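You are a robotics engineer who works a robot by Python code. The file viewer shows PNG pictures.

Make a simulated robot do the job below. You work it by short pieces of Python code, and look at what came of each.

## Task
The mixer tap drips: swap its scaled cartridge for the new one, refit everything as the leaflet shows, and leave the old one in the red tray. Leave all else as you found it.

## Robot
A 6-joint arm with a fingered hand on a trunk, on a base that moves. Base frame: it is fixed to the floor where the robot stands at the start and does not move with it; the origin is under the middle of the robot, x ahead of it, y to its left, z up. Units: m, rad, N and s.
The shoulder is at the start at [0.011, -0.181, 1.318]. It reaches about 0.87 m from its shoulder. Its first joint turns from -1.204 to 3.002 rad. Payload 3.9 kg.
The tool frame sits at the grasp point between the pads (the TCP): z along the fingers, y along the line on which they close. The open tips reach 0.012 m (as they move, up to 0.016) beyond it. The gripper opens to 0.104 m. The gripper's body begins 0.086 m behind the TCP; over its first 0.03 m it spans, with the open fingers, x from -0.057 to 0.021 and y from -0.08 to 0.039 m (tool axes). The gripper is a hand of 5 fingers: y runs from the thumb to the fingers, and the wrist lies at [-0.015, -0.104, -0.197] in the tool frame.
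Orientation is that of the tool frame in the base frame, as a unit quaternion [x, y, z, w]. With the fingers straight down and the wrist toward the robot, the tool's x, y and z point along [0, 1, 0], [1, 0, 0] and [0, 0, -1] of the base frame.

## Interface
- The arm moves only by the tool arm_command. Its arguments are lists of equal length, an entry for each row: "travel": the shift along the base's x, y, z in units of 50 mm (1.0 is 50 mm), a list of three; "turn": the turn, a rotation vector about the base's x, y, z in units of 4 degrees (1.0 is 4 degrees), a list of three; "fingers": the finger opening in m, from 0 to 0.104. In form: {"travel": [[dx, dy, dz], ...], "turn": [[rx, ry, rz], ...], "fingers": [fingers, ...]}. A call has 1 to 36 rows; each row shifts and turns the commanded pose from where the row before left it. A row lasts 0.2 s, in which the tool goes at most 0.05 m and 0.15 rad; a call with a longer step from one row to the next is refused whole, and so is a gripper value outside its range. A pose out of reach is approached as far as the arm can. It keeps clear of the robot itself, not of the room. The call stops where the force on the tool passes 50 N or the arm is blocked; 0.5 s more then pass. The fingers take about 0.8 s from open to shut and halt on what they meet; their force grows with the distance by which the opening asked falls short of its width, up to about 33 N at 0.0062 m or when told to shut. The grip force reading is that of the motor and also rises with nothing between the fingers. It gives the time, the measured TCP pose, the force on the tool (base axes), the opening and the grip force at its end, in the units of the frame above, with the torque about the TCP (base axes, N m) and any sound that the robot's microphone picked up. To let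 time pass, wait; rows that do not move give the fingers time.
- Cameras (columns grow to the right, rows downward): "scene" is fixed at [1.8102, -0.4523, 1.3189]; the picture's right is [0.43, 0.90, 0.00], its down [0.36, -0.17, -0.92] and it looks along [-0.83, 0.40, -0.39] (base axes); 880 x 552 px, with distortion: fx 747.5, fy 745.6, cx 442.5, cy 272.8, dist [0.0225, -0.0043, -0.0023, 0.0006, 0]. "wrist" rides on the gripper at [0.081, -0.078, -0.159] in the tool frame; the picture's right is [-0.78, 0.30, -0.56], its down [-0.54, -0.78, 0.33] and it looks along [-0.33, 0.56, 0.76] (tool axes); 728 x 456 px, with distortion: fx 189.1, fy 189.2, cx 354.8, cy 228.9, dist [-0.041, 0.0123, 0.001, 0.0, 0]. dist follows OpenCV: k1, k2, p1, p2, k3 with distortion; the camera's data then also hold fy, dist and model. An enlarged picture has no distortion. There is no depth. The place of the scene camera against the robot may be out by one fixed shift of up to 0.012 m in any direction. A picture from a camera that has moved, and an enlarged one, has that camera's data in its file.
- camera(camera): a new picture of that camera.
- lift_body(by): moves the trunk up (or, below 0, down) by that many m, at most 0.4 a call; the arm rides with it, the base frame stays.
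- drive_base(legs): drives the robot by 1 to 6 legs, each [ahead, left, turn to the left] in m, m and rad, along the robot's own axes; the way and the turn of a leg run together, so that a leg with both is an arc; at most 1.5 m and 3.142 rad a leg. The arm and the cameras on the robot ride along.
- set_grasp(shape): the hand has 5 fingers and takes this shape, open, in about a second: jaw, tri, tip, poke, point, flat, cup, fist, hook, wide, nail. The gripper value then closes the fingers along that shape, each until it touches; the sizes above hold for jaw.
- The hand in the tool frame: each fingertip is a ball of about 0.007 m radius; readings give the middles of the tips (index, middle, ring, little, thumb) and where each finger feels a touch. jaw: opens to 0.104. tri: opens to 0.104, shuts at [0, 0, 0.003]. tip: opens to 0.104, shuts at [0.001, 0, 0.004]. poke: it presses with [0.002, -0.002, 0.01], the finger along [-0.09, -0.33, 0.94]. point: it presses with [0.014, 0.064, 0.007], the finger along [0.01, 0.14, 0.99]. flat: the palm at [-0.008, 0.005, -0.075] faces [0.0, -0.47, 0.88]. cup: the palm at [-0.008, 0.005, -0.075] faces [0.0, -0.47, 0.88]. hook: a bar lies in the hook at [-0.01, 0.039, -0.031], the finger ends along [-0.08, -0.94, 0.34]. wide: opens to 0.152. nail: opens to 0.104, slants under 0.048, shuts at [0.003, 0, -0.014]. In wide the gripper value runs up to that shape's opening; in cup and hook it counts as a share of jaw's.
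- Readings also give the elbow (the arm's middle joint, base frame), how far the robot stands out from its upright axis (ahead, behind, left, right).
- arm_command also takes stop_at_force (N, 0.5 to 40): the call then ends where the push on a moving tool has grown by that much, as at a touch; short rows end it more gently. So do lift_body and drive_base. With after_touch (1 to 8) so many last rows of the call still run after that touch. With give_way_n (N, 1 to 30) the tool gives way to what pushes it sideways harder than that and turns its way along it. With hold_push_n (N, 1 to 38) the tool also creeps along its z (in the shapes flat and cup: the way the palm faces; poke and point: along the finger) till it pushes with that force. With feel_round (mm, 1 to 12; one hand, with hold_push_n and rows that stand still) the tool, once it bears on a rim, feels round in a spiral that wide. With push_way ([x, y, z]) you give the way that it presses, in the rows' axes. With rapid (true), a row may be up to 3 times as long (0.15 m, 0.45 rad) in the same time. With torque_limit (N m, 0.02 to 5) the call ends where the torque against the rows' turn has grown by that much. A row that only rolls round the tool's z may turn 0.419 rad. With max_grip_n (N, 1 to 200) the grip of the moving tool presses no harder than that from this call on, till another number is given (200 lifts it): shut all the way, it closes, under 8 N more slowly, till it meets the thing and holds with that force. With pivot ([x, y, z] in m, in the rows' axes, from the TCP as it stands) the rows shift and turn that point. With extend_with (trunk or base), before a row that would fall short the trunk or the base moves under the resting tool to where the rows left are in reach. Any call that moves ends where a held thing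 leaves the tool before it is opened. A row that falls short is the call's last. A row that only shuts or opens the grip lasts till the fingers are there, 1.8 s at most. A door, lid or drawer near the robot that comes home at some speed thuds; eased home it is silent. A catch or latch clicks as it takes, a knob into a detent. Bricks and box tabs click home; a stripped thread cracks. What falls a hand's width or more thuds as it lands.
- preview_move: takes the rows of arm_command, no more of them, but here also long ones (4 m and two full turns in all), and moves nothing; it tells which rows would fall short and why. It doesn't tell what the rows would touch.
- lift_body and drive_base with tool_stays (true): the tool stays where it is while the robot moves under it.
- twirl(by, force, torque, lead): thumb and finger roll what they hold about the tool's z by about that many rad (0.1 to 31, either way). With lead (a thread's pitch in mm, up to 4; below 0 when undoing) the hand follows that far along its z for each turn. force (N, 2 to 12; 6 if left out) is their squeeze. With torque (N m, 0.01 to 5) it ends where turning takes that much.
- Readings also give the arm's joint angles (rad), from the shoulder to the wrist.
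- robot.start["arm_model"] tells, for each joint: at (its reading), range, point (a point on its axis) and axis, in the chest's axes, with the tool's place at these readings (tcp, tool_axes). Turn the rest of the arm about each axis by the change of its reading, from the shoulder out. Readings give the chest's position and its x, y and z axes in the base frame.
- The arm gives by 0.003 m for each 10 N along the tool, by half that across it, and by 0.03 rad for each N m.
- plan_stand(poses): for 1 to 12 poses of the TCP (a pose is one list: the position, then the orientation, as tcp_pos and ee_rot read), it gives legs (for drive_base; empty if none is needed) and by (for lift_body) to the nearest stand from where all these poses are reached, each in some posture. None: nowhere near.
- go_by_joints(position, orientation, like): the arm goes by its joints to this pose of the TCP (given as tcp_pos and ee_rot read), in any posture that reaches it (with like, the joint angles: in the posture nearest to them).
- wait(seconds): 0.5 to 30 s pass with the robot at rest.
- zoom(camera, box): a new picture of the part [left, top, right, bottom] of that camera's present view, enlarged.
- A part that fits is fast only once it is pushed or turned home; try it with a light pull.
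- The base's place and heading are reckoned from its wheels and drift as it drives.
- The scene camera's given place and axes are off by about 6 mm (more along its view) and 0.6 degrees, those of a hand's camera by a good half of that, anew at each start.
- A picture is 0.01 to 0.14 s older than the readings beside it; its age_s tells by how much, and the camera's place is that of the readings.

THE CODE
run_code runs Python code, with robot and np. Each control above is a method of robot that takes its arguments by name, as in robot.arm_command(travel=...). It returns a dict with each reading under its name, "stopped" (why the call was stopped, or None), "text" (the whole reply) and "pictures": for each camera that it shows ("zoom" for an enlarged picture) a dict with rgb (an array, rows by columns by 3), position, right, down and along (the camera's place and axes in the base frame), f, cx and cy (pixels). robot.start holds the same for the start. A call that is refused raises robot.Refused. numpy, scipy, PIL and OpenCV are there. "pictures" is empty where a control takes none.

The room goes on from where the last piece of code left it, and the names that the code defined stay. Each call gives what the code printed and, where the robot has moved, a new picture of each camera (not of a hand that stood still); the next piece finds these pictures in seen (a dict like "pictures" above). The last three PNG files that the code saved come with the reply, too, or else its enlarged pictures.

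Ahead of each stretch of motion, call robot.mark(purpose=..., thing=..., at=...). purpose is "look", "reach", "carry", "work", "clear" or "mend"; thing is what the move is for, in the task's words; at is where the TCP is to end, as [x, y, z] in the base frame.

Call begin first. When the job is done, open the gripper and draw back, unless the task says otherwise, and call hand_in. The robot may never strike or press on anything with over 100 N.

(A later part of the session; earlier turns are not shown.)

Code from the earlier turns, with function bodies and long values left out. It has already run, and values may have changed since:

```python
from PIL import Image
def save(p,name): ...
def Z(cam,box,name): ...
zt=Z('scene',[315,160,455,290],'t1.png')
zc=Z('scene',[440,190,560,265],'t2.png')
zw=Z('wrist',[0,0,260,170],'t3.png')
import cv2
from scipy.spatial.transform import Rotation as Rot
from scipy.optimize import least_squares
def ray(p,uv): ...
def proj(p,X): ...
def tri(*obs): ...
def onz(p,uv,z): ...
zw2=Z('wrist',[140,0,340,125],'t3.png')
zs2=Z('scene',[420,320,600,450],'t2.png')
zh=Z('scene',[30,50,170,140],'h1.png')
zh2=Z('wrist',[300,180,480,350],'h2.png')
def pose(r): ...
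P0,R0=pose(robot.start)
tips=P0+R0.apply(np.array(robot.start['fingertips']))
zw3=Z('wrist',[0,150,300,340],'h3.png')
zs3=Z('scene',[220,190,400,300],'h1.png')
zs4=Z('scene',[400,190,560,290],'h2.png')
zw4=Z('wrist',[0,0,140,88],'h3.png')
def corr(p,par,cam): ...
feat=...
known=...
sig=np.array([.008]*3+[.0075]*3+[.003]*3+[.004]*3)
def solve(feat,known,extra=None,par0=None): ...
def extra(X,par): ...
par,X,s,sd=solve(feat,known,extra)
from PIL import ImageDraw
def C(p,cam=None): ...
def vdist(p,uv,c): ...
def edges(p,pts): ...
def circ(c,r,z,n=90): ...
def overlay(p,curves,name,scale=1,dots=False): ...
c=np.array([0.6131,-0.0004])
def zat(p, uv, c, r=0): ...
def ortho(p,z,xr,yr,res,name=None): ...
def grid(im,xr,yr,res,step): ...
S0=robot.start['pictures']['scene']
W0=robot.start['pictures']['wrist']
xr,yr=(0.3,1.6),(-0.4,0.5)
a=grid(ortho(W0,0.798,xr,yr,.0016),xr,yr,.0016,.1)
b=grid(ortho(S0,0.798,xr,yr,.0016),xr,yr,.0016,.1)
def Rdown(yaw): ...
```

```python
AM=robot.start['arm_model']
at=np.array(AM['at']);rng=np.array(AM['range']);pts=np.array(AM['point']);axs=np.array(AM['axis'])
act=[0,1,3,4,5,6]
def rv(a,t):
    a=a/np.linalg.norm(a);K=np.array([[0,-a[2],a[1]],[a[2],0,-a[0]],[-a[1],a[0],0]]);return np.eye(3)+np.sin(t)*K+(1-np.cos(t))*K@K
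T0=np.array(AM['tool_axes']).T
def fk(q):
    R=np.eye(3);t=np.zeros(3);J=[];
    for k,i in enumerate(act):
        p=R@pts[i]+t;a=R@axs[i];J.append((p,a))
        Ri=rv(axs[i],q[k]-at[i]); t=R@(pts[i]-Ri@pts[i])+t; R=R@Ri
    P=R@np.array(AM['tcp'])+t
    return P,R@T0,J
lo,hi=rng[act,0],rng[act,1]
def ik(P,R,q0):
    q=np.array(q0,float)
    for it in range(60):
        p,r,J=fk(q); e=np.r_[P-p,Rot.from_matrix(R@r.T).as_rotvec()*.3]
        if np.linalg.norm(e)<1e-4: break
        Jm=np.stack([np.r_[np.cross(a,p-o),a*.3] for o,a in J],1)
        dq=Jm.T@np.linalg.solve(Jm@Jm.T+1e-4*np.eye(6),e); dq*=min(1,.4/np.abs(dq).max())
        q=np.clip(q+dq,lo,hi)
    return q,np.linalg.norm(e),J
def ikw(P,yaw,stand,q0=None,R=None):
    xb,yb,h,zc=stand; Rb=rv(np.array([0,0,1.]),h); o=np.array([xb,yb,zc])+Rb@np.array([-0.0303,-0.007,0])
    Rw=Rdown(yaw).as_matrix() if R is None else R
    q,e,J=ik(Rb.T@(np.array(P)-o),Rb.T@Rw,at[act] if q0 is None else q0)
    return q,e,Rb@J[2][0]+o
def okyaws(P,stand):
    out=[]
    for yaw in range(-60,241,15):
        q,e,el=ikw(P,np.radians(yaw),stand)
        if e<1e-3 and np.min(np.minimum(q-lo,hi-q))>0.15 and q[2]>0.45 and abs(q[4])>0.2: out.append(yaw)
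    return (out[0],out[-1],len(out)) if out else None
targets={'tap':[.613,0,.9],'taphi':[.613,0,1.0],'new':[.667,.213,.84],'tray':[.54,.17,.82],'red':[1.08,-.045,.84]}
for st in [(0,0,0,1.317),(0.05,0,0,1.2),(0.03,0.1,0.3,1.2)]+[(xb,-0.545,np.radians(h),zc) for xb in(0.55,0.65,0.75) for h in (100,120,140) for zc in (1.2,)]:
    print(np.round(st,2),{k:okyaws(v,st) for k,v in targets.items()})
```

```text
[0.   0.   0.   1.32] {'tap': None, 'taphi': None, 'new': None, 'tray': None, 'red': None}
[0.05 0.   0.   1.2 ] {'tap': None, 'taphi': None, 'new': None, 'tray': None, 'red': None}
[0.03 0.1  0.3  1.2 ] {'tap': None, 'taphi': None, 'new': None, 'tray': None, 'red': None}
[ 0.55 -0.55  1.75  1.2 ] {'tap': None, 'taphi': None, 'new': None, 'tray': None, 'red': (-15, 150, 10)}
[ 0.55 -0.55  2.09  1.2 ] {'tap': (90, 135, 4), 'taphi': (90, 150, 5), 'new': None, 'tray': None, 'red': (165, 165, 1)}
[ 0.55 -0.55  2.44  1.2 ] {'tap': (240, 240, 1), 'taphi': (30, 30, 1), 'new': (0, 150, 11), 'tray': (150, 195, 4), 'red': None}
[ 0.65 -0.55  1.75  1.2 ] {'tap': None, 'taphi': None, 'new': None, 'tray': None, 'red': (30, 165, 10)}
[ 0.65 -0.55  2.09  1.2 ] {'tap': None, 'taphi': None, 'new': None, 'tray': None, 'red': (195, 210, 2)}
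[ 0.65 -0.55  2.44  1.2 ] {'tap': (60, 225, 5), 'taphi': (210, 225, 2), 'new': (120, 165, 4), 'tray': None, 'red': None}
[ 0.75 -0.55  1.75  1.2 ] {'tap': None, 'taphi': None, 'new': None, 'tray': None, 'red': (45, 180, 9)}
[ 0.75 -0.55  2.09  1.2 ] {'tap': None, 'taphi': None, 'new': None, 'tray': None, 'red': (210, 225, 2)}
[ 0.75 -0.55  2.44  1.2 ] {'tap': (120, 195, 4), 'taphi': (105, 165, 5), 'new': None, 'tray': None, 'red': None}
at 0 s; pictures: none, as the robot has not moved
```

```python
print(fk(at[act])[:2])
for P in ([.44,-.4,1.06],[.5,-.3,1.0],[.55,-.15,1.0],[.613,0,1.0],[.613,0,.9],[.667,.213,.84]):
    print(P,ikw(P,0,(0,0,0,1.317)))
    r=robot.preview_move(travel=[list((np.array(P)-P0)/.05)],turn=[[0,0,0]],fingers=[.1]); print(r['text'])
```

```text
(array([ 0.4692, -0.3985, -0.2456]), array([[-0.0005,  1.    ,  0.0043],
       [ 1.    ,  0.0006, -0.0063],
       [-0.0063,  0.0043, -1.    ]]))
[0.44, -0.4, 1.06] (array([-0.3485,  1.6349,  2.1382,  0.915 , -0.7563,  0.8942]), np.float64(3.1137479853078595e-05), array([ 0.0448, -0.5134,  1.3298]))
every row is in reach
fingertips at the last pose, as now bent (base frame): [[0.499, -0.393, 1.058], [0.5, -0.41, 1.057], [0.5, -0.427, 1.061], [0.498, -0.442, 1.08], [0.382, -0.399, 1.059]]
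[0.5, -0.3, 1.0] (array([-0.9369,  2.4103,  1.8795, -0.0326, -0.3156,  2.4436]), np.float64(1.3666928545224462e-06), array([ 0.2256, -0.4037,  1.4415]))
every row is in reach
fingertips at the last pose, as now bent (base frame): [[0.559, -0.293, 0.998], [0.56, -0.31, 0.997], [0.56, -0.327, 1.001], [0.558, -0.342, 1.02], [0.442, -0.299, 0.999]]
[0.55, -0.15, 1.0] (array([-1.027 ,  2.5656,  1.8336, -0.0484, -0.3627,  3.002 ]), np.float64(0.16836945258550157), array([ 0.2625, -0.3629,  1.4376]))
would fall short: row 1 (row 1: the arm would meet the robot's body; short by 0.021 m and 0.0 rad; the last pose is in reach with the trunk moved by -0.15 m; with extend_with the robot looks for a place from which the rows are in reach)
fingertips at the last pose, as now bent (base frame): [[0.609, -0.143, 0.998], [0.61, -0.16, 0.997], [0.61, -0.177, 1.001], [0.608, -0.192, 1.02], [0.492, -0.149, 0.999]]
[0.613, 0, 1.0] (array([-1.1012,  2.5656,  1.8164,  0.1218, -0.3878,  3.002 ]), np.float64(0.35221897657037676), array([ 0.2705, -0.363 ,  1.4185]))
would fall short: row 1 (row 1: the arm would meet the robot's body; short by 0.183 m and 0.0 rad; no clear posture reaches the last pose from here; it does with the base -0.071 m ahead and 0.071 to the left; it does with the tool turned by [0.367, 0.367, 0.0] rad about the base axes; with extend_with the robot looks for a place from which the rows are in reach)
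fingertips at the last pose, as now bent (base frame): [[0.672, 0.007, 0.998], [0.673, -0.01, 0.997], [0.673, -0.027, 1.001], [0.671, -0.042, 1.02], [0.555, 0.001, 0.999]]
[0.613, 0, 0.9] (array([-1.1519,  2.5656,  1.7112,  0.1261, -0.5096,  3.002 ]), np.float64(0.38721845674830574), array([ 0.2752, -0.3631,  1.4051]))
would fall short: row 1 (row 1: the arm would meet the robot's body; short by 0.201 m and 0.0 rad; no clear posture reaches the last pose from here; it does with the base -0.071 m ahead and 0.071 to the left and the trunk moved by -0.15; with extend_with the robot looks for a place from which the rows are in reach)
fingertips at the last pose, as now bent (base frame): [[0.672, 0.007, 0.898], [0.673, -0.01, 0.897], [0.673, -0.027, 0.901], [0.671, -0.042, 0.92], [0.555, 0.001, 0.899]]
[0.667, 0.213, 0.84] (array([-1.1519,  2.5656,  1.7592,  0.356 , -0.5824,  3.002 ]), np.float64(0.6427654526360882), array([ 0.2752, -0.3631,  1.4051]))
would fall short: row 1 (row 1: the arm would meet the robot's body; short by 0.442 m and 0.0 rad; no clear posture reaches the last pose from here; it does with the base 0.0 m ahead and 0.3 to the left and the trunk moved by -0.15; with extend_with the robot looks for a place from which the rows are in reach)
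fingertips at the last pose, as now bent (base frame): [[0.726, 0.22, 0.838], [0.727, 0.203, 0.837], [0.727, 0.186, 0.841], [0.725, 0.171, 0.86], [0.609, 0.214, 0.839]]
at 0 s; pictures: scene, wrist
```

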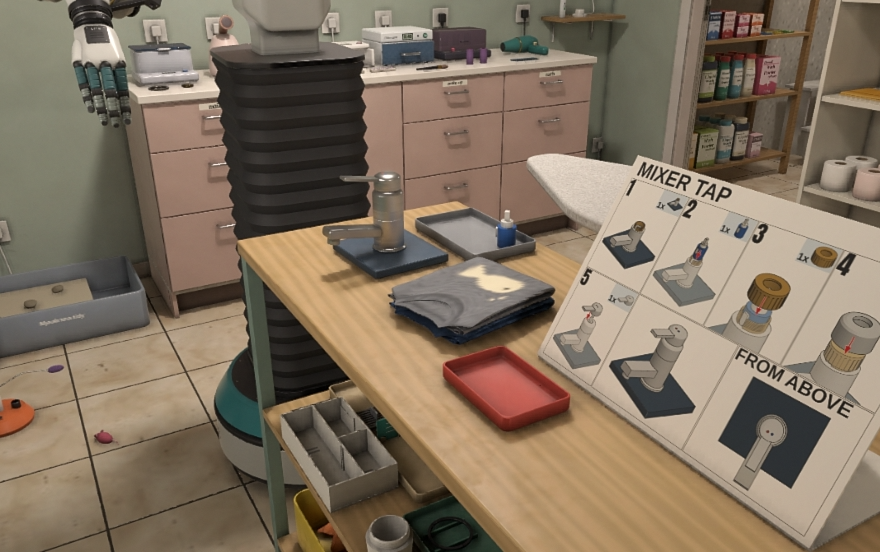

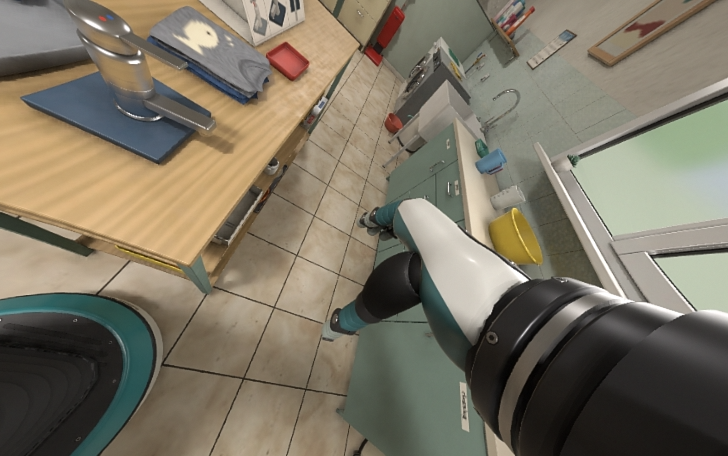

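```python
axn=np.array([a/np.linalg.norm(a) if np.linalg.norm(a)>0 else a for a in axs])
def rvb(a,t):
    K=np.array([[0,-a[2],a[1]],[a[2],0,-a[0]],[-a[1],a[0],0]]);return np.eye(3)+np.sin(t)[:,None,None]*K+(1-np.cos(t))[:,None,None]*(K@K)
def fkb(Q):
    n=len(Q);R=np.tile(np.eye(3),(n,1,1));t=np.zeros((n,3));Ps=[];As=[]
    for k,i in enumerate(act):
        Ps.append(R@pts[i]+t);As.append(R@axn[i])
        Ri=rvb(axn[i],Q[:,k]-at[i]); t=np.einsum('nij,nj->ni',R,pts[i]-Ri@pts[i])+t; R=R@Ri
    return R@np.array(AM['tcp'])+t,R@T0,np.stack(Ps,1),np.stack(As,1)
def ikb(P,Rt,q0,its=40):
    Q=np.tile(q0,(len(P),1)).astype(float) if np.ndim(q0)==1 else q0.copy()
    for it in range(its):
        p,r,Ps,As=fkb(Q); e=np.c_[P-p,Rot.from_matrix(Rt@r.transpose(0,2,1)).as_rotvec()*.3]
        Jm=np.concatenate([np.cross(As,p[:,None]-Ps),As*.3],2).transpose(0,2,1)
        dq=np.einsum('nji,nj->ni',Jm,np.linalg.solve(Jm@Jm.transpose(0,2,1)+1e-4*np.eye(6),e[...,None])[...,0])
        dq*=np.minimum(1,.3/np.maximum(np.abs(dq).max(1),1e-9))[:,None]; Q=np.clip(Q+dq,lo,hi)
    return Q,np.linalg.norm(e,axis=1),np.linalg.svd(Jm,compute_uv=False)[:,-1],Ps
xs=np.arange(0.1,0.81,0.1);ys=np.arange(-0.1,-0.91,-0.1);yaws=np.arange(-150,151,15)
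import itertools
for dz in (-0.15,-0.25,-0.35,-0.45):
    G=np.array(list(itertools.product(xs,ys,yaws)))
    P=np.c_[G[:,0]+.03,G[:,1]+.007,np.full(len(G),dz)]
    Rt=Rot.from_euler('z',G[:,2:3],degrees=True).as_matrix()@Rdown(0).as_matrix()
    Q,e,sv,Ps=ikb(P,Rt,at[act])
    ok=(e<1e-3)&(np.minimum(Q-lo,hi-Q).min(1)>.12)&(sv>.04)&(Q[:,4]<0)
    ok=ok.reshape(len(xs),len(ys),len(yaws))
    print('dz',dz,'   y:',ys)
    for i in range(len(xs))[::-1]:
        print('%.1f'%xs[i],' '.join(('%4d..%-4d'%(yaws[o][0],yaws[o][-1])+('*' if o.sum()<(yaws[o][-1]-yaws[o][0])/15+1 else ' ')) if o.any() else '     -     ' for o in ok[i]))
```

```text
dz -0.15    y: [-0.1 -0.2 -0.3 -0.4 -0.5 -0.6 -0.7 -0.8 -0.9]
0.8      -           -           -           -           -           -           -           -           -     
0.7      -           -           -           -           -           -           -           -           -     
0.6      -           -           -           -           -           -           -           -           -     
0.5      -           -         0..0      -30..0      -60..-15    -75..15     -75..-30        -           -     
0.4      -           -           -       -75..75  *  -75..-75   -105..-105  -120..-75        -           -     
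0.3      -           -           -           -      -135..-135  -150..-150  -150..-135       -           -     
0.2      -           -           -           -           -           -           -           -           -     
0.1      -           -           -           -           -           -           -           -           -     
dz -0.25    y: [-0.1 -0.2 -0.3 -0.4 -0.5 -0.6 -0.7 -0.8 -0.9]
0.8      -           -           -           -           -           -           -           -           -     
0.7      -           -           -           -           -           -           -           -           -     
0.6      -           -           -           -           -           -           -           -           -     
0.5      -           -         0..0      -45..0      -60..-15    -75..15  *  -75..-30        -           -     
0.4      -           -        75..75     -75..75  * -105..75  *      -      -120..-75        -           -     
0.3      -           -           -       120..120        -           -           -           -           -     
0.2      -           -           -           -           -           -           -           -           -     
0.1      -           -           -           -           -           -           -           -           -     
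dz -0.35    y: [-0.1 -0.2 -0.3 -0.4 -0.5 -0.6 -0.7 -0.8 -0.9]
0.8      -           -           -           -           -           -           -           -           -     
0.7      -           -           -           -           -           -           -           -           -     
0.6      -           -           -           -           -           -           -           -           -     
0.5      -           -           -       -30..-15    -30..-30        -       -45..-45        -           -     
0.4      -           -       -30..90  *  -75..45  * -105..75  * -105..45  * -120..-15        -           -     
0.3      -        90..90     -75..105 *  105..105    105..105        -      -135..-120       -           -     
0.2      -           -           -           -           -           -           -           -           -     
0.1      -           -           -           -           -           -           -           -           -     
dz -0.45    y: [-0.1 -0.2 -0.3 -0.4 -0.5 -0.6 -0.7 -0.8 -0.9]
0.8      -           -           -           -           -           -           -           -           -     
0.7      -           -           -           -           -           -           -           -           -     
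0.6      -           -           -           -           -           -           -           -           -     
0.5      -           -           -           -           -           -           -           -           -     
0.4      -           -        90..90       0..90     -60..75    -120..30     -90..-30        -           -     
0.3   60..75       0..90     -75..105 *  -90..105 * -105..105 * -135..45  * -135..-60        -           -     
0.2      -           -      -105..120 *  -90..135 *  120..135   -150..-150  -150..-135  -105..-105       -     
0.1      -           -      -120..-60   -105..-90        -           -           -           -           -
at 0 s; pictures: none, as the robot has not moved
```

```python
xs=np.arange(0.1,0.81,0.1);ys=np.arange(-0.1,-0.91,-0.1);yaws=np.arange(-150,151,15)
for dz in (-0.1,-0.2,-0.3,-0.4):
    G=np.array(list(itertools.product(xs,ys,yaws)))
    P=np.c_[G[:,0]+.03,G[:,1]+.007,np.full(len(G),dz)]
    Rt=Rot.from_euler('z',G[:,2:3],degrees=True).as_matrix()@Rdown(0).as_matrix()
    Q,e,sv,Ps=ikb(P,Rt,at[act],60)
    ok=(e<1e-3)&(np.minimum(Q-lo,hi-Q).min(1)>.08)&(sv>.012)&(Q[:,4]<-.25)
    ok=ok.reshape(len(xs),len(ys),len(yaws)); sv=sv.reshape(ok.shape)
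    print('dz',dz,'   y:',ys)
    for i in range(len(xs))[::-1]:
        print('%.1f'%xs[i],' '.join(('%4d..%-4d'%(yaws[o][0],yaws[o][-1])+('*' if o.sum()<(yaws[o][-1]-yaws[o][0])/15+1 else ' ')+'%02d'%(1000*np.median(s_[o]))) if o.any() else '     -       ' for o,s_ in zip(ok[i],sv[i])))
```

```text
dz -0.1    y: [-0.1 -0.2 -0.3 -0.4 -0.5 -0.6 -0.7 -0.8 -0.9]
0.8      -             -             -             -             -             -             -             -             -       
0.7      -             -             -             -             -             -             -             -             -       
0.6      -             -             -             -             -             -             -             -             -       
0.5      -             -             -         -30..15   45  -60..15   53  -90..30   60  -75..-30  41      -             -       
0.4      -             -          15..45   23  -60..60  *43  -90..60  *47 -120..30  *62 -135..15  *32  -75..-60  20      -       
0.3      -          90..90   53  105..105  48 -105..105 *38 -135..-135 60 -150..75  *43 -150..-120 50 -120..-90  29      -       
0.2      -             -             -             -             -             -             -        -150..-150 28      -       
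0.1      -             -             -             -             -             -             -             -             -       
dz -0.2    y: [-0.1 -0.2 -0.3 -0.4 -0.5 -0.6 -0.7 -0.8 -0.9]
0.8      -             -             -             -             -             -             -             -             -       
0.7      -             -             -             -             -             -             -             -             -       
0.6      -             -             -             -             -             -             -             -             -       
0.5      -             -         -15..0    67  -45..0    75  -75..0    72  -90..30   56  -75..-15  48      -             -       
0.4      -          30..30   42   15..45  *14  -75..75  *56 -120..75  *54  -75..45  *30 -135..15  *41  -90..-45  20      -       
0.3      -         105..105  60  105..105  31  120..120  38      -             -             -        -120..-105 29      -       
0.2      -             -         150..150  16      -             -             -             -        -150..-150 22      -       
0.1      -             -             -             -             -             -             -             -             -       
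dz -0.3    y: [-0.1 -0.2 -0.3 -0.4 -0.5 -0.6 -0.7 -0.8 -0.9]
0.8      -             -             -             -             -             -             -             -             -       
0.7      -             -             -             -             -             -             -             -             -       
0.6      -             -             -             -             -             -             -             -             -       
0.5      -             -           0..0    54  -45..-15  85  -75..-15  72  -75..30  *51  -60..-30  49      -             -       
0.4      -          15..30   43  -30..90   57  -75..75  *61 -105..75  *52 -105..60  *45 -135..15  *39  -75..-45  21      -       
0.3      -          90..90   50  -60..105 *56  105..120  36  105..105  35   75..75   28 -120..30  *25 -120..-15 *26      -       
0.2      -             -         150..150  30      -             -             -             -        -150..-150 21      -       
0.1      -             -             -             -             -             -             -             -             -       
dz -0.4    y: [-0.1 -0.2 -0.3 -0.4 -0.5 -0.6 -0.7 -0.8 -0.9]
0.8      -             -             -             -             -             -             -             -             -       
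0.7      -             -             -             -             -             -             -             -             -       
0.6      -             -             -             -             -             -             -             -             -       
0.5      -             -             -             -             -             -             -             -             -       
0.4      -             -          60..90   93  -15..90   68  -75..90  *58 -120..45  *62 -120..0   *53      -             -       
0.3   60..60   63    0..75  *60  -90..105 *70  -75..120 *60  -90..105 *50 -120..90  *35 -150..15  *38 -105..-30  34      -       
0.2      -             -        -105..135 *62  -90..150 *35  135..150  21   90..120  32 -150..30  *27 -135..-15 *14      -       
0.1      -             -             -             -             -             -          45..45   16 -150..-150 19      -
at 0 s; pictures: none, as the robot has not moved
```

```python
qd=np.array([0.3,0.5,1.3,1.2,-1.0,0.0])
best=None
P=np.array([[.63,-.35,-.25]]);Rt=Rdown(0).as_matrix()[None]
for s5 in (-1.5,0,1.5):
  for s7 in (-1.5,0,1.5):
    Q,e,sv,Ps=ikb(P,Rt,np.array([0.3,0.5,1.3,s5,-1,s7]),80); print(Q,e,sv,Ps[0,2])
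```

```text
[[ 0.7214  0.337   1.4943  0.3391 -1.5744 -0.023 ]] [0.] [0.1193] [ 0.2685 -0.2863 -0.2126]
[[ 0.7214  0.337   1.4943  0.3391 -1.5744 -0.023 ]] [0.] [0.1193] [ 0.2685 -0.2863 -0.2126]
[[ 0.7214  0.337   1.4943  0.3391 -1.5744 -0.023 ]] [0.] [0.1193] [ 0.2685 -0.2863 -0.2126]
[[ 0.7214  0.337   1.4943  0.3391 -1.5744 -0.023 ]] [0.] [0.1193] [ 0.2685 -0.2863 -0.2126]
[[ 0.7214  0.337   1.4943  0.3391 -1.5744 -0.023 ]] [0.] [0.1193] [ 0.2685 -0.2863 -0.2126]
[[ 0.7214  0.337   1.4943  0.3391 -1.5744 -0.023 ]] [0.] [0.1193] [ 0.2685 -0.2863 -0.2126]
[[ 0.7214  0.337   1.4943  0.3391 -1.5744 -0.023 ]] [0.] [0.1193] [ 0.2685 -0.2863 -0.2126]
[[ 0.7214  0.337   1.4943  0.3391 -1.5744 -0.023 ]] [0.] [0.1193] [ 0.2685 -0.2863 -0.2126]
[[ 0.7214  0.337   1.4943  0.3391 -1.5744 -0.023 ]] [0.] [0.1193] [ 0.2685 -0.2863 -0.2126]
at 0 s; pictures: none, as the robot has not moved
```

```python
qd=np.array([0.72,0.34,1.49,0.34,-1.57,0.0])
xs=np.arange(0.1,0.81,0.1);ys=np.arange(0.0,-0.81,-0.1)
for dz in (-0.2,-0.3,-0.4,-0.48):
    G=np.array(list(itertools.product(xs,ys,yaws)))
    P=np.c_[G[:,0]+.03,G[:,1]+.007,np.full(len(G),dz)]
    Rt=Rot.from_euler('z',G[:,2:3],degrees=True).as_matrix()@Rdown(0).as_matrix()
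    Q,e,sv,Ps=ikb(P,Rt,qd,60)
    ok=(e<1e-3)&(np.minimum(Q-lo,hi-Q).min(1)>.08)&(sv>.025)&(Q[:,4]<-.25)&(Q[:,1]<1.5)&(Q[:,1]>0.0)
    ok=ok.reshape(len(xs),len(ys),len(yaws)); sv=sv.reshape(ok.shape)
    print('dz',dz,'   y:',ys)
    for i in range(len(xs))[::-1]:
        print('%.1f'%xs[i],' '.join(('%4d..%-4d'%(yaws[o][0],yaws[o][-1])+('*' if o.sum()<(yaws[o][-1]-yaws[o][0])/15+1 else ' ')+'%03d'%(1000*np.median(s_[o]))) if o.any() else '     -        ' for o,s_ in zip(ok[i],sv[i])))
```

```text
dz -0.2    y: [ 0.  -0.1 -0.2 -0.3 -0.4 -0.5 -0.6 -0.7 -0.8]
0.8      -              -              -              -              -              -              -              -              -        
0.7      -              -           30..45   050  -30..30   078  -45..0    048      -              -              -              -        
0.6      -              -           30..60   119  -30..60   120 -105..60   099  -90..30   078  -60..-15  046      -              -        
0.5      -              -              -            0..60   083  -30..60   074  -60..45   064 -120..30   065  -90..-15  046      -        
0.4      -              -              -           60..75   053   75..75   053   60..75   045  -75..45  *030 -135..-75  053  -75..-60  029
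0.3      -              -          105..105  060  105..105  031  120..120  038      -              -              -         -120..-105 029
0.2      -              -              -              -              -              -              -              -              -        
0.1      -              -              -              -              -              -              -              -              -        
dz -0.3    y: [ 0.  -0.1 -0.2 -0.3 -0.4 -0.5 -0.6 -0.7 -0.8]
0.8      -              -              -              -              -              -              -              -              -        
0.7      -              -           30..30   057  -30..15   071  -30..-15  042      -              -              -              -        
0.6      -              -           30..90   100  -30..75   119 -105..45   098  -90..15   080  -60..-30  039      -              -        
0.5      -              -           30..60   105  -30..75   099  -75..75   086 -105..60   083 -120..15   072  -75..-30  045      -        
0.4      -              -           30..75   066  -30..90   057  -60..90  *059  -75..75  *052 -105..60  *045 -120..0   *052  -60..-60  025
0.3      -              -           90..90   050  105..105  043  120..120  050  105..105  035   75..75   028 -120..-120 032 -120..-120 030
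0.2      -              -              -          150..150  030      -              -              -              -              -        
0.1      -              -              -              -              -              -              -              -              -        
dz -0.4    y: [ 0.  -0.1 -0.2 -0.3 -0.4 -0.5 -0.6 -0.7 -0.8]
0.8      -              -              -              -              -              -              -              -              -        
0.7      -              -              -          -30..0    033      -              -              -              -              -        
0.6      -              -           30..75   094  -30..60   117  -90..45   090  -75..0    068      -              -              -        
0.5      -              -           30..90   124  -30..90   120 -120..90   109 -120..45   097 -105..15   071      -              -        
0.4      -              -           30..75   090  -30..90   086  -90..90   079 -105..90   059 -150..45   056 -105..0    057      -        
0.3      -              -           45..90   060  -30..105 *056  -75..120 *061  -90..105 *050 -120..75  *038 -150..15  *046 -105..-45 *034
0.2      -              -              -          120..135  037  -90..150 *037  150..150  028  105..120  034 -150..-150 034 -135..-135 029
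0.1      -              -              -              -              -              -              -              -              -        
dz -0.48    y: [ 0.  -0.1 -0.2 -0.3 -0.4 -0.5 -0.6 -0.7 -0.8]
0.8      -              -              -              -              -              -              -              -              -        
0.7      -              -              -              -              -              -              -              -              -        
0.6      -              -           30..60   078  -30..45   098  -75..15   075  -45..-30  032      -              -              -        
0.5      -              -           30..120  105  -30..105  119 -120..60   108 -105..30   091  -75..-15  063      -              -        
0.4      -              -           30..90   117  -30..105  109 -120..105  111 -150..75   088 -135..30   074  -90..-30  054      -        
0.3      -              -           30..105  089  -30..105  084 -105..105  076 -120..105 *061 -150..60  *063 -135..0    053      -        
0.2      -              -           30..105  067  -30..120 *056 -105..135 *062 -120..135 *053 -150..120 *038 -150..15  *047 -105..-45 *037
0.1      -              -          105..120  052  135..150  046 -120..-75  067      -           75..150  036 -150..-150 031 -135..-90 *034
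at 0 s; pictures: none, as the robot has not moved
```

```python
def evalstand(st,T,yw=np.arange(0,241,15)):
    xb,yb,h,zc=st; Rb=rv(np.array([0,0,1.]),h); o=np.array([xb,yb,zc])+Rb@np.array([-0.0303,-0.007,0])
    names=list(T);P=np.repeat(np.array([T[n] for n in names]),len(yw),0);Y=np.tile(yw,len(names))
    Rt=Rb.T@Rot.from_euler('z',Y[:,None],degrees=True).as_matrix()@Rdown(0).as_matrix()
    Q,e,sv,Ps=ikb((P-o)@Rb,Rt,qd,35)
    ok=(e<1e-3)&(np.minimum(Q-lo,hi-Q).min(1)>.08)&(sv>.035)&(Q[:,4]<-.25)&(Q[:,1]<1.4)&(Q[:,1]>0.05)
    ok=ok.reshape(len(names),-1)
    return {n:(int(yw[o_][0]),int(yw[o_][-1]),int(o_.sum())) if o_.any() else None for n,o_ in zip(names,ok)}
T={'tap':[.613,0,.89],'taphi':[.613,0,1.0],'new':[.667,.213,.845],'newhi':[.667,.213,.93],'trayA':[.53,.17,.815],'trayB':[.6,.15,.815],'red':[1.07,-.05,.85]}
for xb in (.5,.58,.66):
  for h in (120,135,150):
    for zc in (1.22,1.317):
        st=(xb,-.545,np.radians(h),zc); print(xb,h,zc,evalstand(st,T))
```

```text
0.5 120 1.22 {'tap': (45, 210, 12), 'taphi': (180, 195, 2), 'new': (30, 135, 8), 'newhi': (30, 135, 8), 'trayA': (30, 150, 9), 'trayB': (15, 165, 11), 'red': None}
0.5 120 1.317 {'tap': (15, 210, 14), 'taphi': (60, 210, 9), 'new': (60, 105, 4), 'newhi': (30, 135, 8), 'trayA': (60, 135, 6), 'trayB': (30, 150, 9), 'red': None}
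0.5 135 1.22 {'tap': (240, 240, 1), 'taphi': None, 'new': (15, 150, 10), 'newhi': (0, 150, 7), 'trayA': (15, 180, 12), 'trayB': (0, 180, 13), 'red': None}
0.5 135 1.317 {'tap': (45, 240, 6), 'taphi': (240, 240, 1), 'new': (30, 120, 7), 'newhi': (15, 150, 10), 'trayA': (30, 150, 9), 'trayB': (15, 165, 11), 'red': None}
0.5 150 1.22 {'tap': None, 'taphi': None, 'new': (0, 15, 2), 'newhi': None, 'trayA': (15, 180, 6), 'trayB': (15, 30, 2), 'red': None}
0.5 150 1.317 {'tap': None, 'taphi': None, 'new': (15, 135, 6), 'newhi': (0, 15, 2), 'trayA': (15, 165, 11), 'trayB': (0, 165, 10), 'red': None}
0.58 120 1.22 {'tap': (90, 195, 8), 'taphi': (120, 180, 5), 'new': (45, 135, 7), 'newhi': (30, 150, 9), 'trayA': (90, 150, 5), 'trayB': (45, 165, 9), 'red': None}
0.58 120 1.317 {'tap': (90, 210, 9), 'taphi': (90, 195, 8), 'new': (75, 105, 3), 'newhi': (45, 135, 7), 'trayA': (90, 120, 3), 'trayB': (45, 150, 8), 'red': None}
0.58 135 1.22 {'tap': (75, 225, 4), 'taphi': (225, 225, 1), 'new': (15, 150, 10), 'newhi': (15, 165, 11), 'trayA': (30, 180, 11), 'trayB': (0, 180, 13), 'red': None}
0.58 135 1.317 {'tap': (45, 240, 14), 'taphi': (75, 225, 3), 'new': (45, 135, 7), 'newhi': (15, 150, 10), 'trayA': (45, 150, 8), 'trayB': (30, 165, 10), 'red': None}
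0.58 150 1.22 {'tap': None, 'taphi': None, 'new': (0, 45, 4), 'newhi': None, 'trayA': (0, 195, 14), 'trayB': (30, 195, 5), 'red': None}
0.58 150 1.317 {'tap': (45, 60, 2), 'taphi': None, 'new': (15, 150, 10), 'newhi': (0, 45, 4), 'trayA': (30, 165, 10), 'trayB': (0, 180, 13), 'red': None}
0.66 120 1.22 {'tap': (135, 195, 5), 'taphi': None, 'new': (60, 135, 6), 'newhi': (45, 150, 8), 'trayA': (135, 135, 1), 'trayB': (105, 165, 5), 'red': None}
0.66 120 1.317 {'tap': (135, 210, 6), 'taphi': (135, 195, 5), 'new': None, 'newhi': (60, 135, 6), 'trayA': None, 'trayB': (105, 135, 3), 'red': (0, 195, 4)}
0.66 135 1.22 {'tap': (60, 225, 12), 'taphi': (195, 210, 2), 'new': (30, 165, 10), 'newhi': (15, 165, 11), 'trayA': (45, 165, 9), 'trayB': (15, 180, 12), 'red': None}
0.66 135 1.317 {'tap': (60, 225, 12), 'taphi': (75, 225, 11), 'new': (60, 135, 6), 'newhi': (30, 150, 9), 'trayA': (75, 135, 5), 'trayB': (45, 165, 9), 'red': None}
0.66 150 1.22 {'tap': None, 'taphi': None, 'new': (15, 165, 7), 'newhi': (30, 60, 3), 'trayA': (30, 180, 11), 'trayB': (15, 195, 13), 'red': None}
0.66 150 1.317 {'tap': (60, 240, 6), 'taphi': None, 'new': (30, 150, 9), 'newhi': (15, 165, 8), 'trayA': (45, 165, 9), 'trayB': (15, 180, 12), 'red': None}
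at 0 s; pictures: none, as the robot has not moved
```

```python
T={'tap':[.613,0,.89],'taphi':[.613,0,1.0],'new':[.667,.213,.845],'trayA':[.55,.17,.815],'red':[1.06,-.04,.845],'redhi':[1.06,-.04,.92],'mid':[.85,-.03,.96]}
for xb in (.66,.7,.74):
  for h in (118,124,130):
    for zc in (1.27,1.33):
        st=(xb,-.535,np.radians(h),zc); print(xb,h,zc,evalstand(st,T,np.arange(-30,241,15)))
```

```text
0.66 118 1.27 {'tap': (150, 195, 4), 'taphi': (150, 165, 2), 'new': (75, 120, 4), 'trayA': (135, 135, 1), 'red': (0, 225, 4), 'redhi': (225, 225, 1), 'mid': (60, 210, 2)}
0.66 118 1.33 {'tap': (150, 210, 5), 'taphi': (150, 195, 4), 'new': None, 'trayA': None, 'red': (-30, 195, 10), 'redhi': (195, 225, 3), 'mid': (45, 210, 5)}
0.66 124 1.27 {'tap': (120, 210, 7), 'taphi': (120, 195, 6), 'new': (60, 135, 6), 'trayA': (105, 150, 4), 'red': (240, 240, 1), 'redhi': None, 'mid': (225, 240, 2)}
0.66 124 1.33 {'tap': (120, 210, 7), 'taphi': (120, 195, 6), 'new': (75, 120, 4), 'trayA': (105, 120, 2), 'red': (-30, 195, 6), 'redhi': (240, 240, 1), 'mid': (45, 225, 3)}
0.66 130 1.27 {'tap': (105, 210, 8), 'taphi': (90, 210, 9), 'new': (45, 150, 8), 'trayA': (60, 150, 7), 'red': None, 'redhi': None, 'mid': None}
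0.66 130 1.33 {'tap': (105, 225, 9), 'taphi': (90, 210, 9), 'new': (60, 135, 6), 'trayA': (75, 135, 5), 'red': (-30, -30, 1), 'redhi': None, 'mid': None}
0.7 118 1.27 {'tap': (165, 195, 3), 'taphi': (165, 165, 1), 'new': (90, 120, 3), 'trayA': None, 'red': (0, 225, 5), 'redhi': (225, 225, 1), 'mid': (60, 210, 4)}
0.7 118 1.33 {'tap': (165, 225, 5), 'taphi': (165, 180, 2), 'new': None, 'trayA': None, 'red': (-15, 225, 11), 'redhi': (0, 225, 4), 'mid': (45, 210, 8)}
0.7 124 1.27 {'tap': (135, 210, 6), 'taphi': (135, 180, 4), 'new': (60, 135, 6), 'trayA': (120, 135, 2), 'red': (225, 240, 2), 'redhi': None, 'mid': (225, 225, 1)}
0.7 124 1.33 {'tap': (135, 225, 7), 'taphi': (135, 195, 5), 'new': (90, 105, 2), 'trayA': None, 'red': (-15, 240, 9), 'redhi': (240, 240, 1), 'mid': (45, 225, 5)}
0.7 130 1.27 {'tap': (120, 210, 7), 'taphi': (120, 195, 6), 'new': (60, 150, 7), 'trayA': (90, 150, 5), 'red': None, 'redhi': None, 'mid': None}
0.7 130 1.33 {'tap': (120, 225, 8), 'taphi': (120, 210, 7), 'new': (75, 135, 5), 'trayA': (105, 120, 2), 'red': (-30, 240, 6), 'redhi': None, 'mid': (240, 240, 1)}
0.74 118 1.27 {'tap': None, 'taphi': None, 'new': (105, 105, 1), 'trayA': None, 'red': (15, 225, 5), 'redhi': (225, 225, 1), 'mid': (60, 210, 7)}
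0.74 118 1.33 {'tap': None, 'taphi': None, 'new': None, 'trayA': None, 'red': (0, 225, 11), 'redhi': (15, 225, 5), 'mid': (60, 210, 11)}
0.74 124 1.27 {'tap': (165, 210, 4), 'taphi': (165, 180, 2), 'new': (75, 135, 5), 'trayA': None, 'red': (0, 240, 3), 'redhi': None, 'mid': (75, 225, 3)}
0.74 124 1.33 {'tap': (165, 225, 5), 'taphi': (165, 195, 3), 'new': None, 'trayA': None, 'red': (0, 240, 9), 'redhi': (225, 240, 2), 'mid': (45, 225, 8)}
0.74 130 1.27 {'tap': (135, 210, 6), 'taphi': (135, 195, 5), 'new': (60, 150, 7), 'trayA': (105, 135, 3), 'red': None, 'redhi': None, 'mid': (240, 240, 1)}
0.74 130 1.33 {'tap': (135, 225, 7), 'taphi': (135, 210, 6), 'new': (90, 120, 3), 'trayA': None, 'red': (-30, 240, 7), 'redhi': None, 'mid': (60, 240, 4)}
at 0 s; pictures: none, as the robot has not moved
```

```python
T={'tap':[.613,0,.89],'lev':[.613,0,.94],'taphi':[.613,0,1.0],'new':[.667,.213,.845],'newhi':[.667,.213,.92],'trayA':[.54,.17,.815],'trayB':[.61,.155,.815]}
for xb in (.6,.64,.68):
  for h in (126,130,134):
    for zc in (1.24,1.28):
        st=(xb,-.555,np.radians(h),zc); print(xb,h,zc,{k:v for k,v in evalstand(st,T,np.arange(0,241,10)).items()})
q=list(Rdown(np.radians(120)).as_quat())
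print(robot.plan_stand(poses=[[0.613,0,0.94]+q])['text'])
q=list(Rdown(np.radians(50)).as_quat())
print(robot.plan_stand(poses=[[0.613,0,0.94]+q])['text'])
```

```text
0.6 126 1.24 {'tap': (70, 210, 15), 'lev': (60, 210, 16), 'taphi': (110, 200, 10), 'new': (40, 140, 11), 'newhi': (30, 150, 13), 'trayA': (50, 150, 11), 'trayB': (30, 170, 15)}
0.6 126 1.28 {'tap': (70, 210, 15), 'lev': (70, 210, 15), 'taphi': (70, 210, 15), 'new': (50, 130, 9), 'newhi': (40, 150, 12), 'trayA': (60, 140, 9), 'trayB': (40, 160, 13)}
0.6 130 1.24 {'tap': (50, 220, 18), 'lev': (70, 220, 12), 'taphi': (100, 210, 5), 'new': (40, 140, 11), 'newhi': (20, 150, 14), 'trayA': (40, 160, 13), 'trayB': (20, 170, 16)}
0.6 130 1.28 {'tap': (40, 220, 19), 'lev': (50, 220, 18), 'taphi': (90, 210, 7), 'new': (40, 140, 11), 'newhi': (30, 150, 13), 'trayA': (60, 150, 10), 'trayB': (30, 160, 14)}
0.6 134 1.24 {'tap': (60, 230, 11), 'lev': (80, 230, 7), 'taphi': (210, 220, 2), 'new': (30, 150, 13), 'newhi': (20, 160, 15), 'trayA': (40, 170, 14), 'trayB': (10, 180, 18)}
0.6 134 1.28 {'tap': (40, 230, 20), 'lev': (60, 230, 11), 'taphi': (90, 220, 4), 'new': (40, 140, 11), 'newhi': (20, 150, 14), 'trayA': (50, 160, 12), 'trayB': (20, 170, 16)}
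0.64 126 1.24 {'tap': (90, 210, 13), 'lev': (90, 200, 12), 'taphi': (100, 200, 11), 'new': (50, 140, 10), 'newhi': (40, 150, 12), 'trayA': (70, 150, 9), 'trayB': (40, 160, 13)}
0.64 126 1.28 {'tap': (100, 210, 12), 'lev': (90, 210, 13), 'taphi': (90, 200, 12), 'new': (60, 130, 8), 'newhi': (40, 150, 12), 'trayA': (80, 140, 7), 'trayB': (50, 160, 12)}
0.64 130 1.24 {'tap': (70, 210, 15), 'lev': (70, 210, 15), 'taphi': (110, 210, 11), 'new': (40, 150, 12), 'newhi': (30, 160, 14), 'trayA': (60, 160, 11), 'trayB': (30, 170, 15)}
0.64 130 1.28 {'tap': (70, 220, 16), 'lev': (70, 210, 15), 'taphi': (70, 210, 15), 'new': (50, 140, 10), 'newhi': (40, 150, 12), 'trayA': (70, 150, 9), 'trayB': (40, 160, 13)}
0.64 134 1.24 {'tap': (50, 220, 18), 'lev': (80, 220, 11), 'taphi': (110, 220, 5), 'new': (40, 150, 12), 'newhi': (20, 160, 15), 'trayA': (50, 160, 12), 'trayB': (20, 180, 17)}
0.64 134 1.28 {'tap': (40, 230, 20), 'lev': (60, 220, 17), 'taphi': (90, 220, 9), 'new': (40, 140, 11), 'newhi': (30, 160, 14), 'trayA': (60, 150, 10), 'trayB': (30, 170, 15)}
0.68 126 1.24 {'tap': (110, 210, 11), 'lev': (110, 200, 10), 'taphi': (110, 190, 9), 'new': (60, 140, 9), 'newhi': (50, 150, 11), 'trayA': (100, 140, 5), 'trayB': (60, 160, 11)}
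0.68 126 1.28 {'tap': (120, 210, 10), 'lev': (110, 200, 10), 'taphi': (110, 200, 10), 'new': (70, 130, 7), 'newhi': (50, 140, 10), 'trayA': (100, 120, 3), 'trayB': (60, 150, 10)}
0.68 130 1.24 {'tap': (100, 210, 12), 'lev': (100, 210, 12), 'taphi': (100, 200, 11), 'new': (50, 140, 10), 'newhi': (40, 160, 13), 'trayA': (70, 150, 9), 'trayB': (40, 170, 14)}
0.68 130 1.28 {'tap': (100, 220, 13), 'lev': (100, 210, 12), 'taphi': (100, 200, 11), 'new': (60, 130, 8), 'newhi': (40, 150, 12), 'trayA': (80, 140, 7), 'trayB': (50, 160, 12)}
0.68 134 1.24 {'tap': (70, 220, 16), 'lev': (70, 210, 15), 'taphi': (110, 210, 11), 'new': (40, 150, 12), 'newhi': (30, 160, 14), 'trayA': (60, 160, 11), 'trayB': (30, 170, 15)}
0.68 134 1.28 {'tap': (80, 220, 15), 'lev': (70, 220, 16), 'taphi': (80, 210, 14), 'new': (50, 140, 10), 'newhi': (40, 160, 13), 'trayA': (70, 150, 9), 'trayB': (40, 160, 13)}
legs: [[0.075, 0.0, 0.0], [0.0, 0.0, 0.524]]
by: -0.1
legs: [[0.075, 0.0, 0.0]]
by: 0.0
at 0 s; pictures: scene, wrist
```

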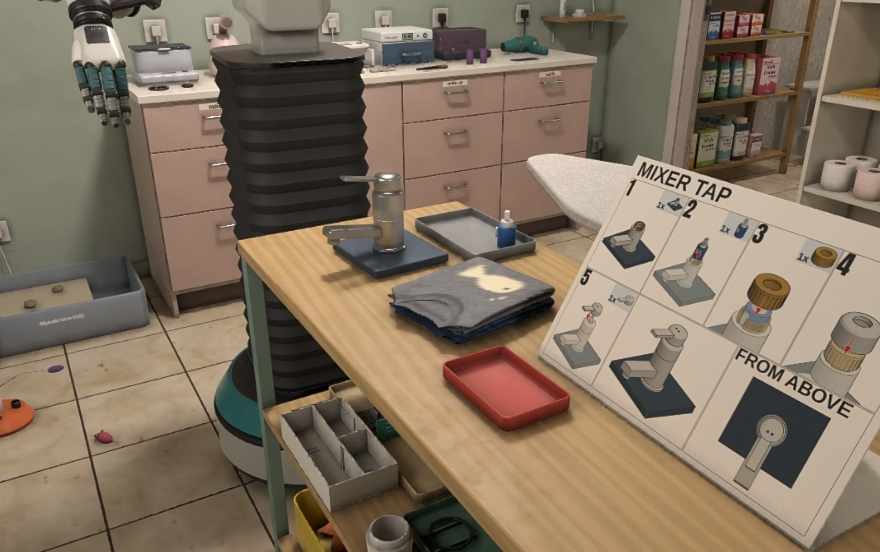

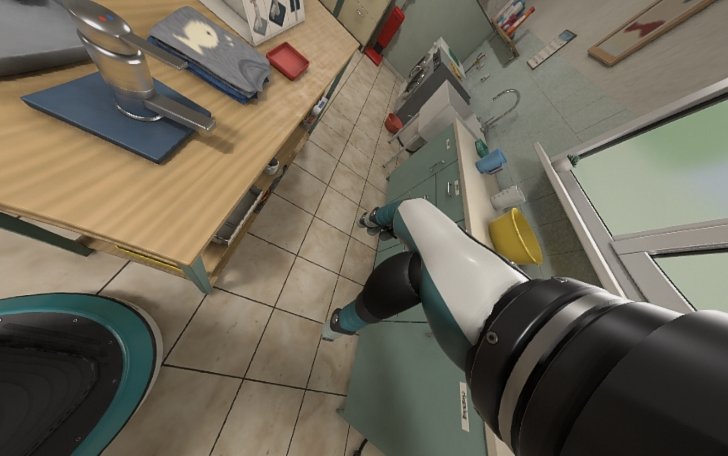

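```python
def show(r,keys=('clock','stopped','tcp_pos','ee_rot','force','ft_torque','gripper_width','grasp_force','joint angles','robot x, y, heading','chest position')):
    print(r['text'])
robot.mark(purpose='reach',thing='lever of the mixer tap',at=[0.613,0.0,0.94])
leg=np.array([-0.288,-0.998,2.234])
r=robot.drive_base(legs=[list(leg*0.25)]); show(r)
```

```text
clock: 3.1
tcp_pos: [0.5875, -0.3696, 1.0647]
ee_rot: [0.484, 0.875, 0.0, -0.001]
force: [-0.2, 0.1, -0.3]
ft_torque: [-0.01, 0.02, 0.05]
gripper_width: 0.1038
grasp_force: 0.1
shape: jaw
fingertips: [[0.0067, 0.0586, 0.0033], [-0.0113, 0.059, 0.0041], [-0.028, 0.0592, -0.0006], [-0.0437, 0.0574, -0.0184], [-0.0001, -0.059, 0.0014]]
joint angles: [-0.197, 1.475, 0.0, 2.143, 0.962, -0.934, 0.737]
elbow: [0.2994, -0.6726, 1.2813]
trunk travel left (down, up): [-0.42, 0.037]
robot x, y, heading: [-0.0001, -0.2606, 0.562]
stands out: [0.516, 0.286, 0.285, 0.587]
chest position: [-0.0231, -0.2778, 1.3178]
chest axes: [[0.8477, 0.5305, -0.0046], [-0.5305, 0.8477, 0.0044], [0.0062, -0.0013, 1.0]]
at 3 s; pictures: scene, wrist
```

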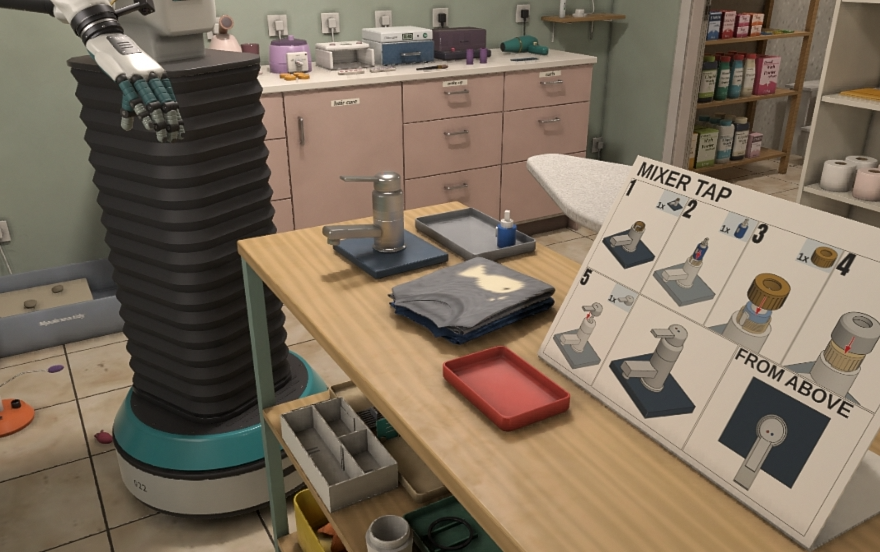

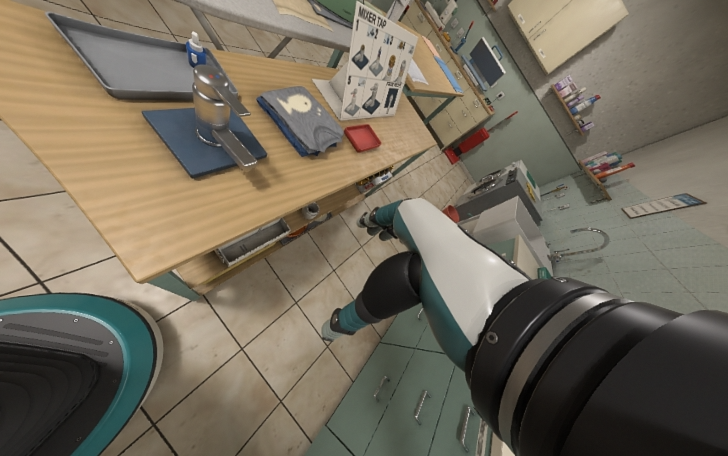

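```python
zmid=Z('wrist',[150,20,270,95],'a.png')
def arcleg(cur,goal):
    dx,dy=np.array(goal[:2])-cur[:2]; c_,s_=np.cos(cur[2]),np.sin(cur[2])
    a,b=c_*dx+s_*dy,-s_*dx+c_*dy; w=goal[2]-cur[2]
    if abs(w)<1e-6: return [a,b,0.]
    V=np.array([[np.sin(w),-(1-np.cos(w))],[1-np.cos(w),np.sin(w)]])/w
    v=np.linalg.solve(V,[a,b]); return [float(v[0]),float(v[1]),float(w)]
STAND=[0.62,-0.56,np.radians(128)]
l=arcleg(np.array(r['robot x, y, heading']),STAND);print(l)
r=robot.drive_base(legs=[l]); show(r)
```

```text
[-0.2121983215276893, -0.7462851926493224, 1.6720214425527418]
clock: 9.4
tcp_pos: [0.6589, 0.0403, 1.065]
ee_rot: [-0.337, 0.941, 0.0, -0.002]
force: [1.3, -0.9, -0.3]
ft_torque: [0.0, 0.02, 0.02]
gripper_width: 0.1038
grasp_force: 0.1
shape: jaw
fingertips: [[0.0067, 0.0586, 0.0033], [-0.0113, 0.059, 0.0041], [-0.028, 0.0592, -0.0006], [-0.0437, 0.0574, -0.0184], [-0.0001, -0.059, 0.0014]]
joint angles: [-0.197, 1.475, 0.0, 2.147, 0.96, -0.935, 0.738]
elbow: [0.9971, -0.2076, 1.2801]
trunk travel left (down, up): [-0.42, 0.037]
robot x, y, heading: [0.6226, -0.5589, 2.26]
stands out: [0.515, 0.298, 0.284, 0.587]
chest position: [0.6463, -0.5763, 1.3179]
chest axes: [[-0.6344, 0.773, -0.0044], [-0.773, -0.6344, 0.0048], [0.0009, 0.0064, 1.0]]
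cut short: leg 1
at 9 s; pictures: scene, wrist, a.png
```

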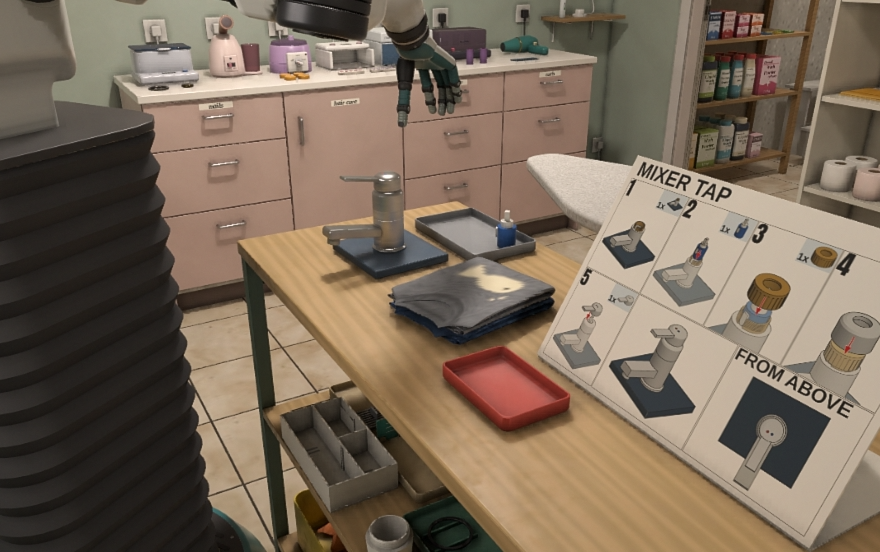

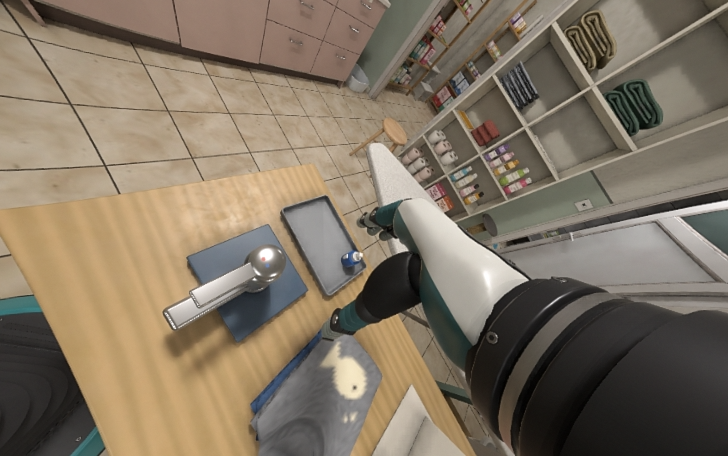

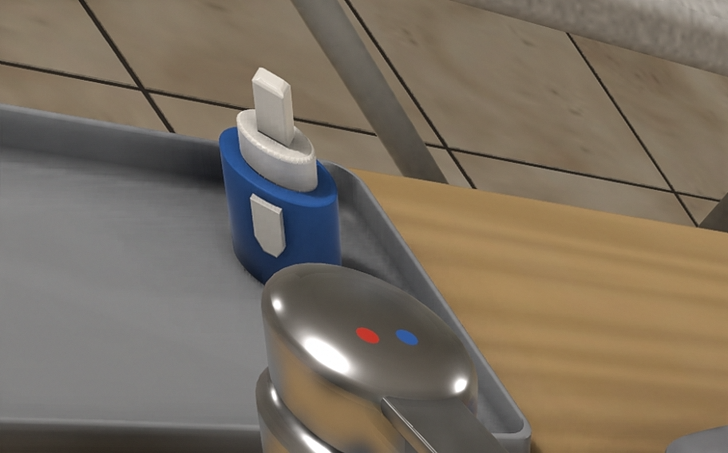

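```python
print(r['stopped'], [k for k in r])
r1=r
zt_b=Z('scene',[315,160,455,290],'a.png')
g0=cv2.cvtColor(np.asarray(zt['rgb']).astype('uint8'),cv2.COLOR_RGB2GRAY).astype('float32');g1=cv2.cvtColor(np.asarray(zt_b['rgb']).astype('uint8'),cv2.COLOR_RGB2GRAY).astype('float32')
print(cv2.phaseCorrelate(g0[250:,380:],g1[250:,380:]))
zh_b=Z('scene',[370,45,490,135],'b.png')
zw_b=Z('wrist',[150,215,320,350],'c.png')
```

```text
None ['stopped', 'text', 'clock', 'tcp_pos', 'ee_rot', 'force', 'ft_torque', 'gripper_width', 'grasp_force', 'shape', 'fingertips', 'joint angles', 'elbow', 'trunk travel left (down, up)', 'robot x, y, heading', 'stands out', 'chest position', 'chest axes', 'cut short', 'pictures']
((-0.09292220859509825, 0.013592151471044644), 0.8982799945576986)
at 9 s; pictures: a.png, b.png, c.png
```

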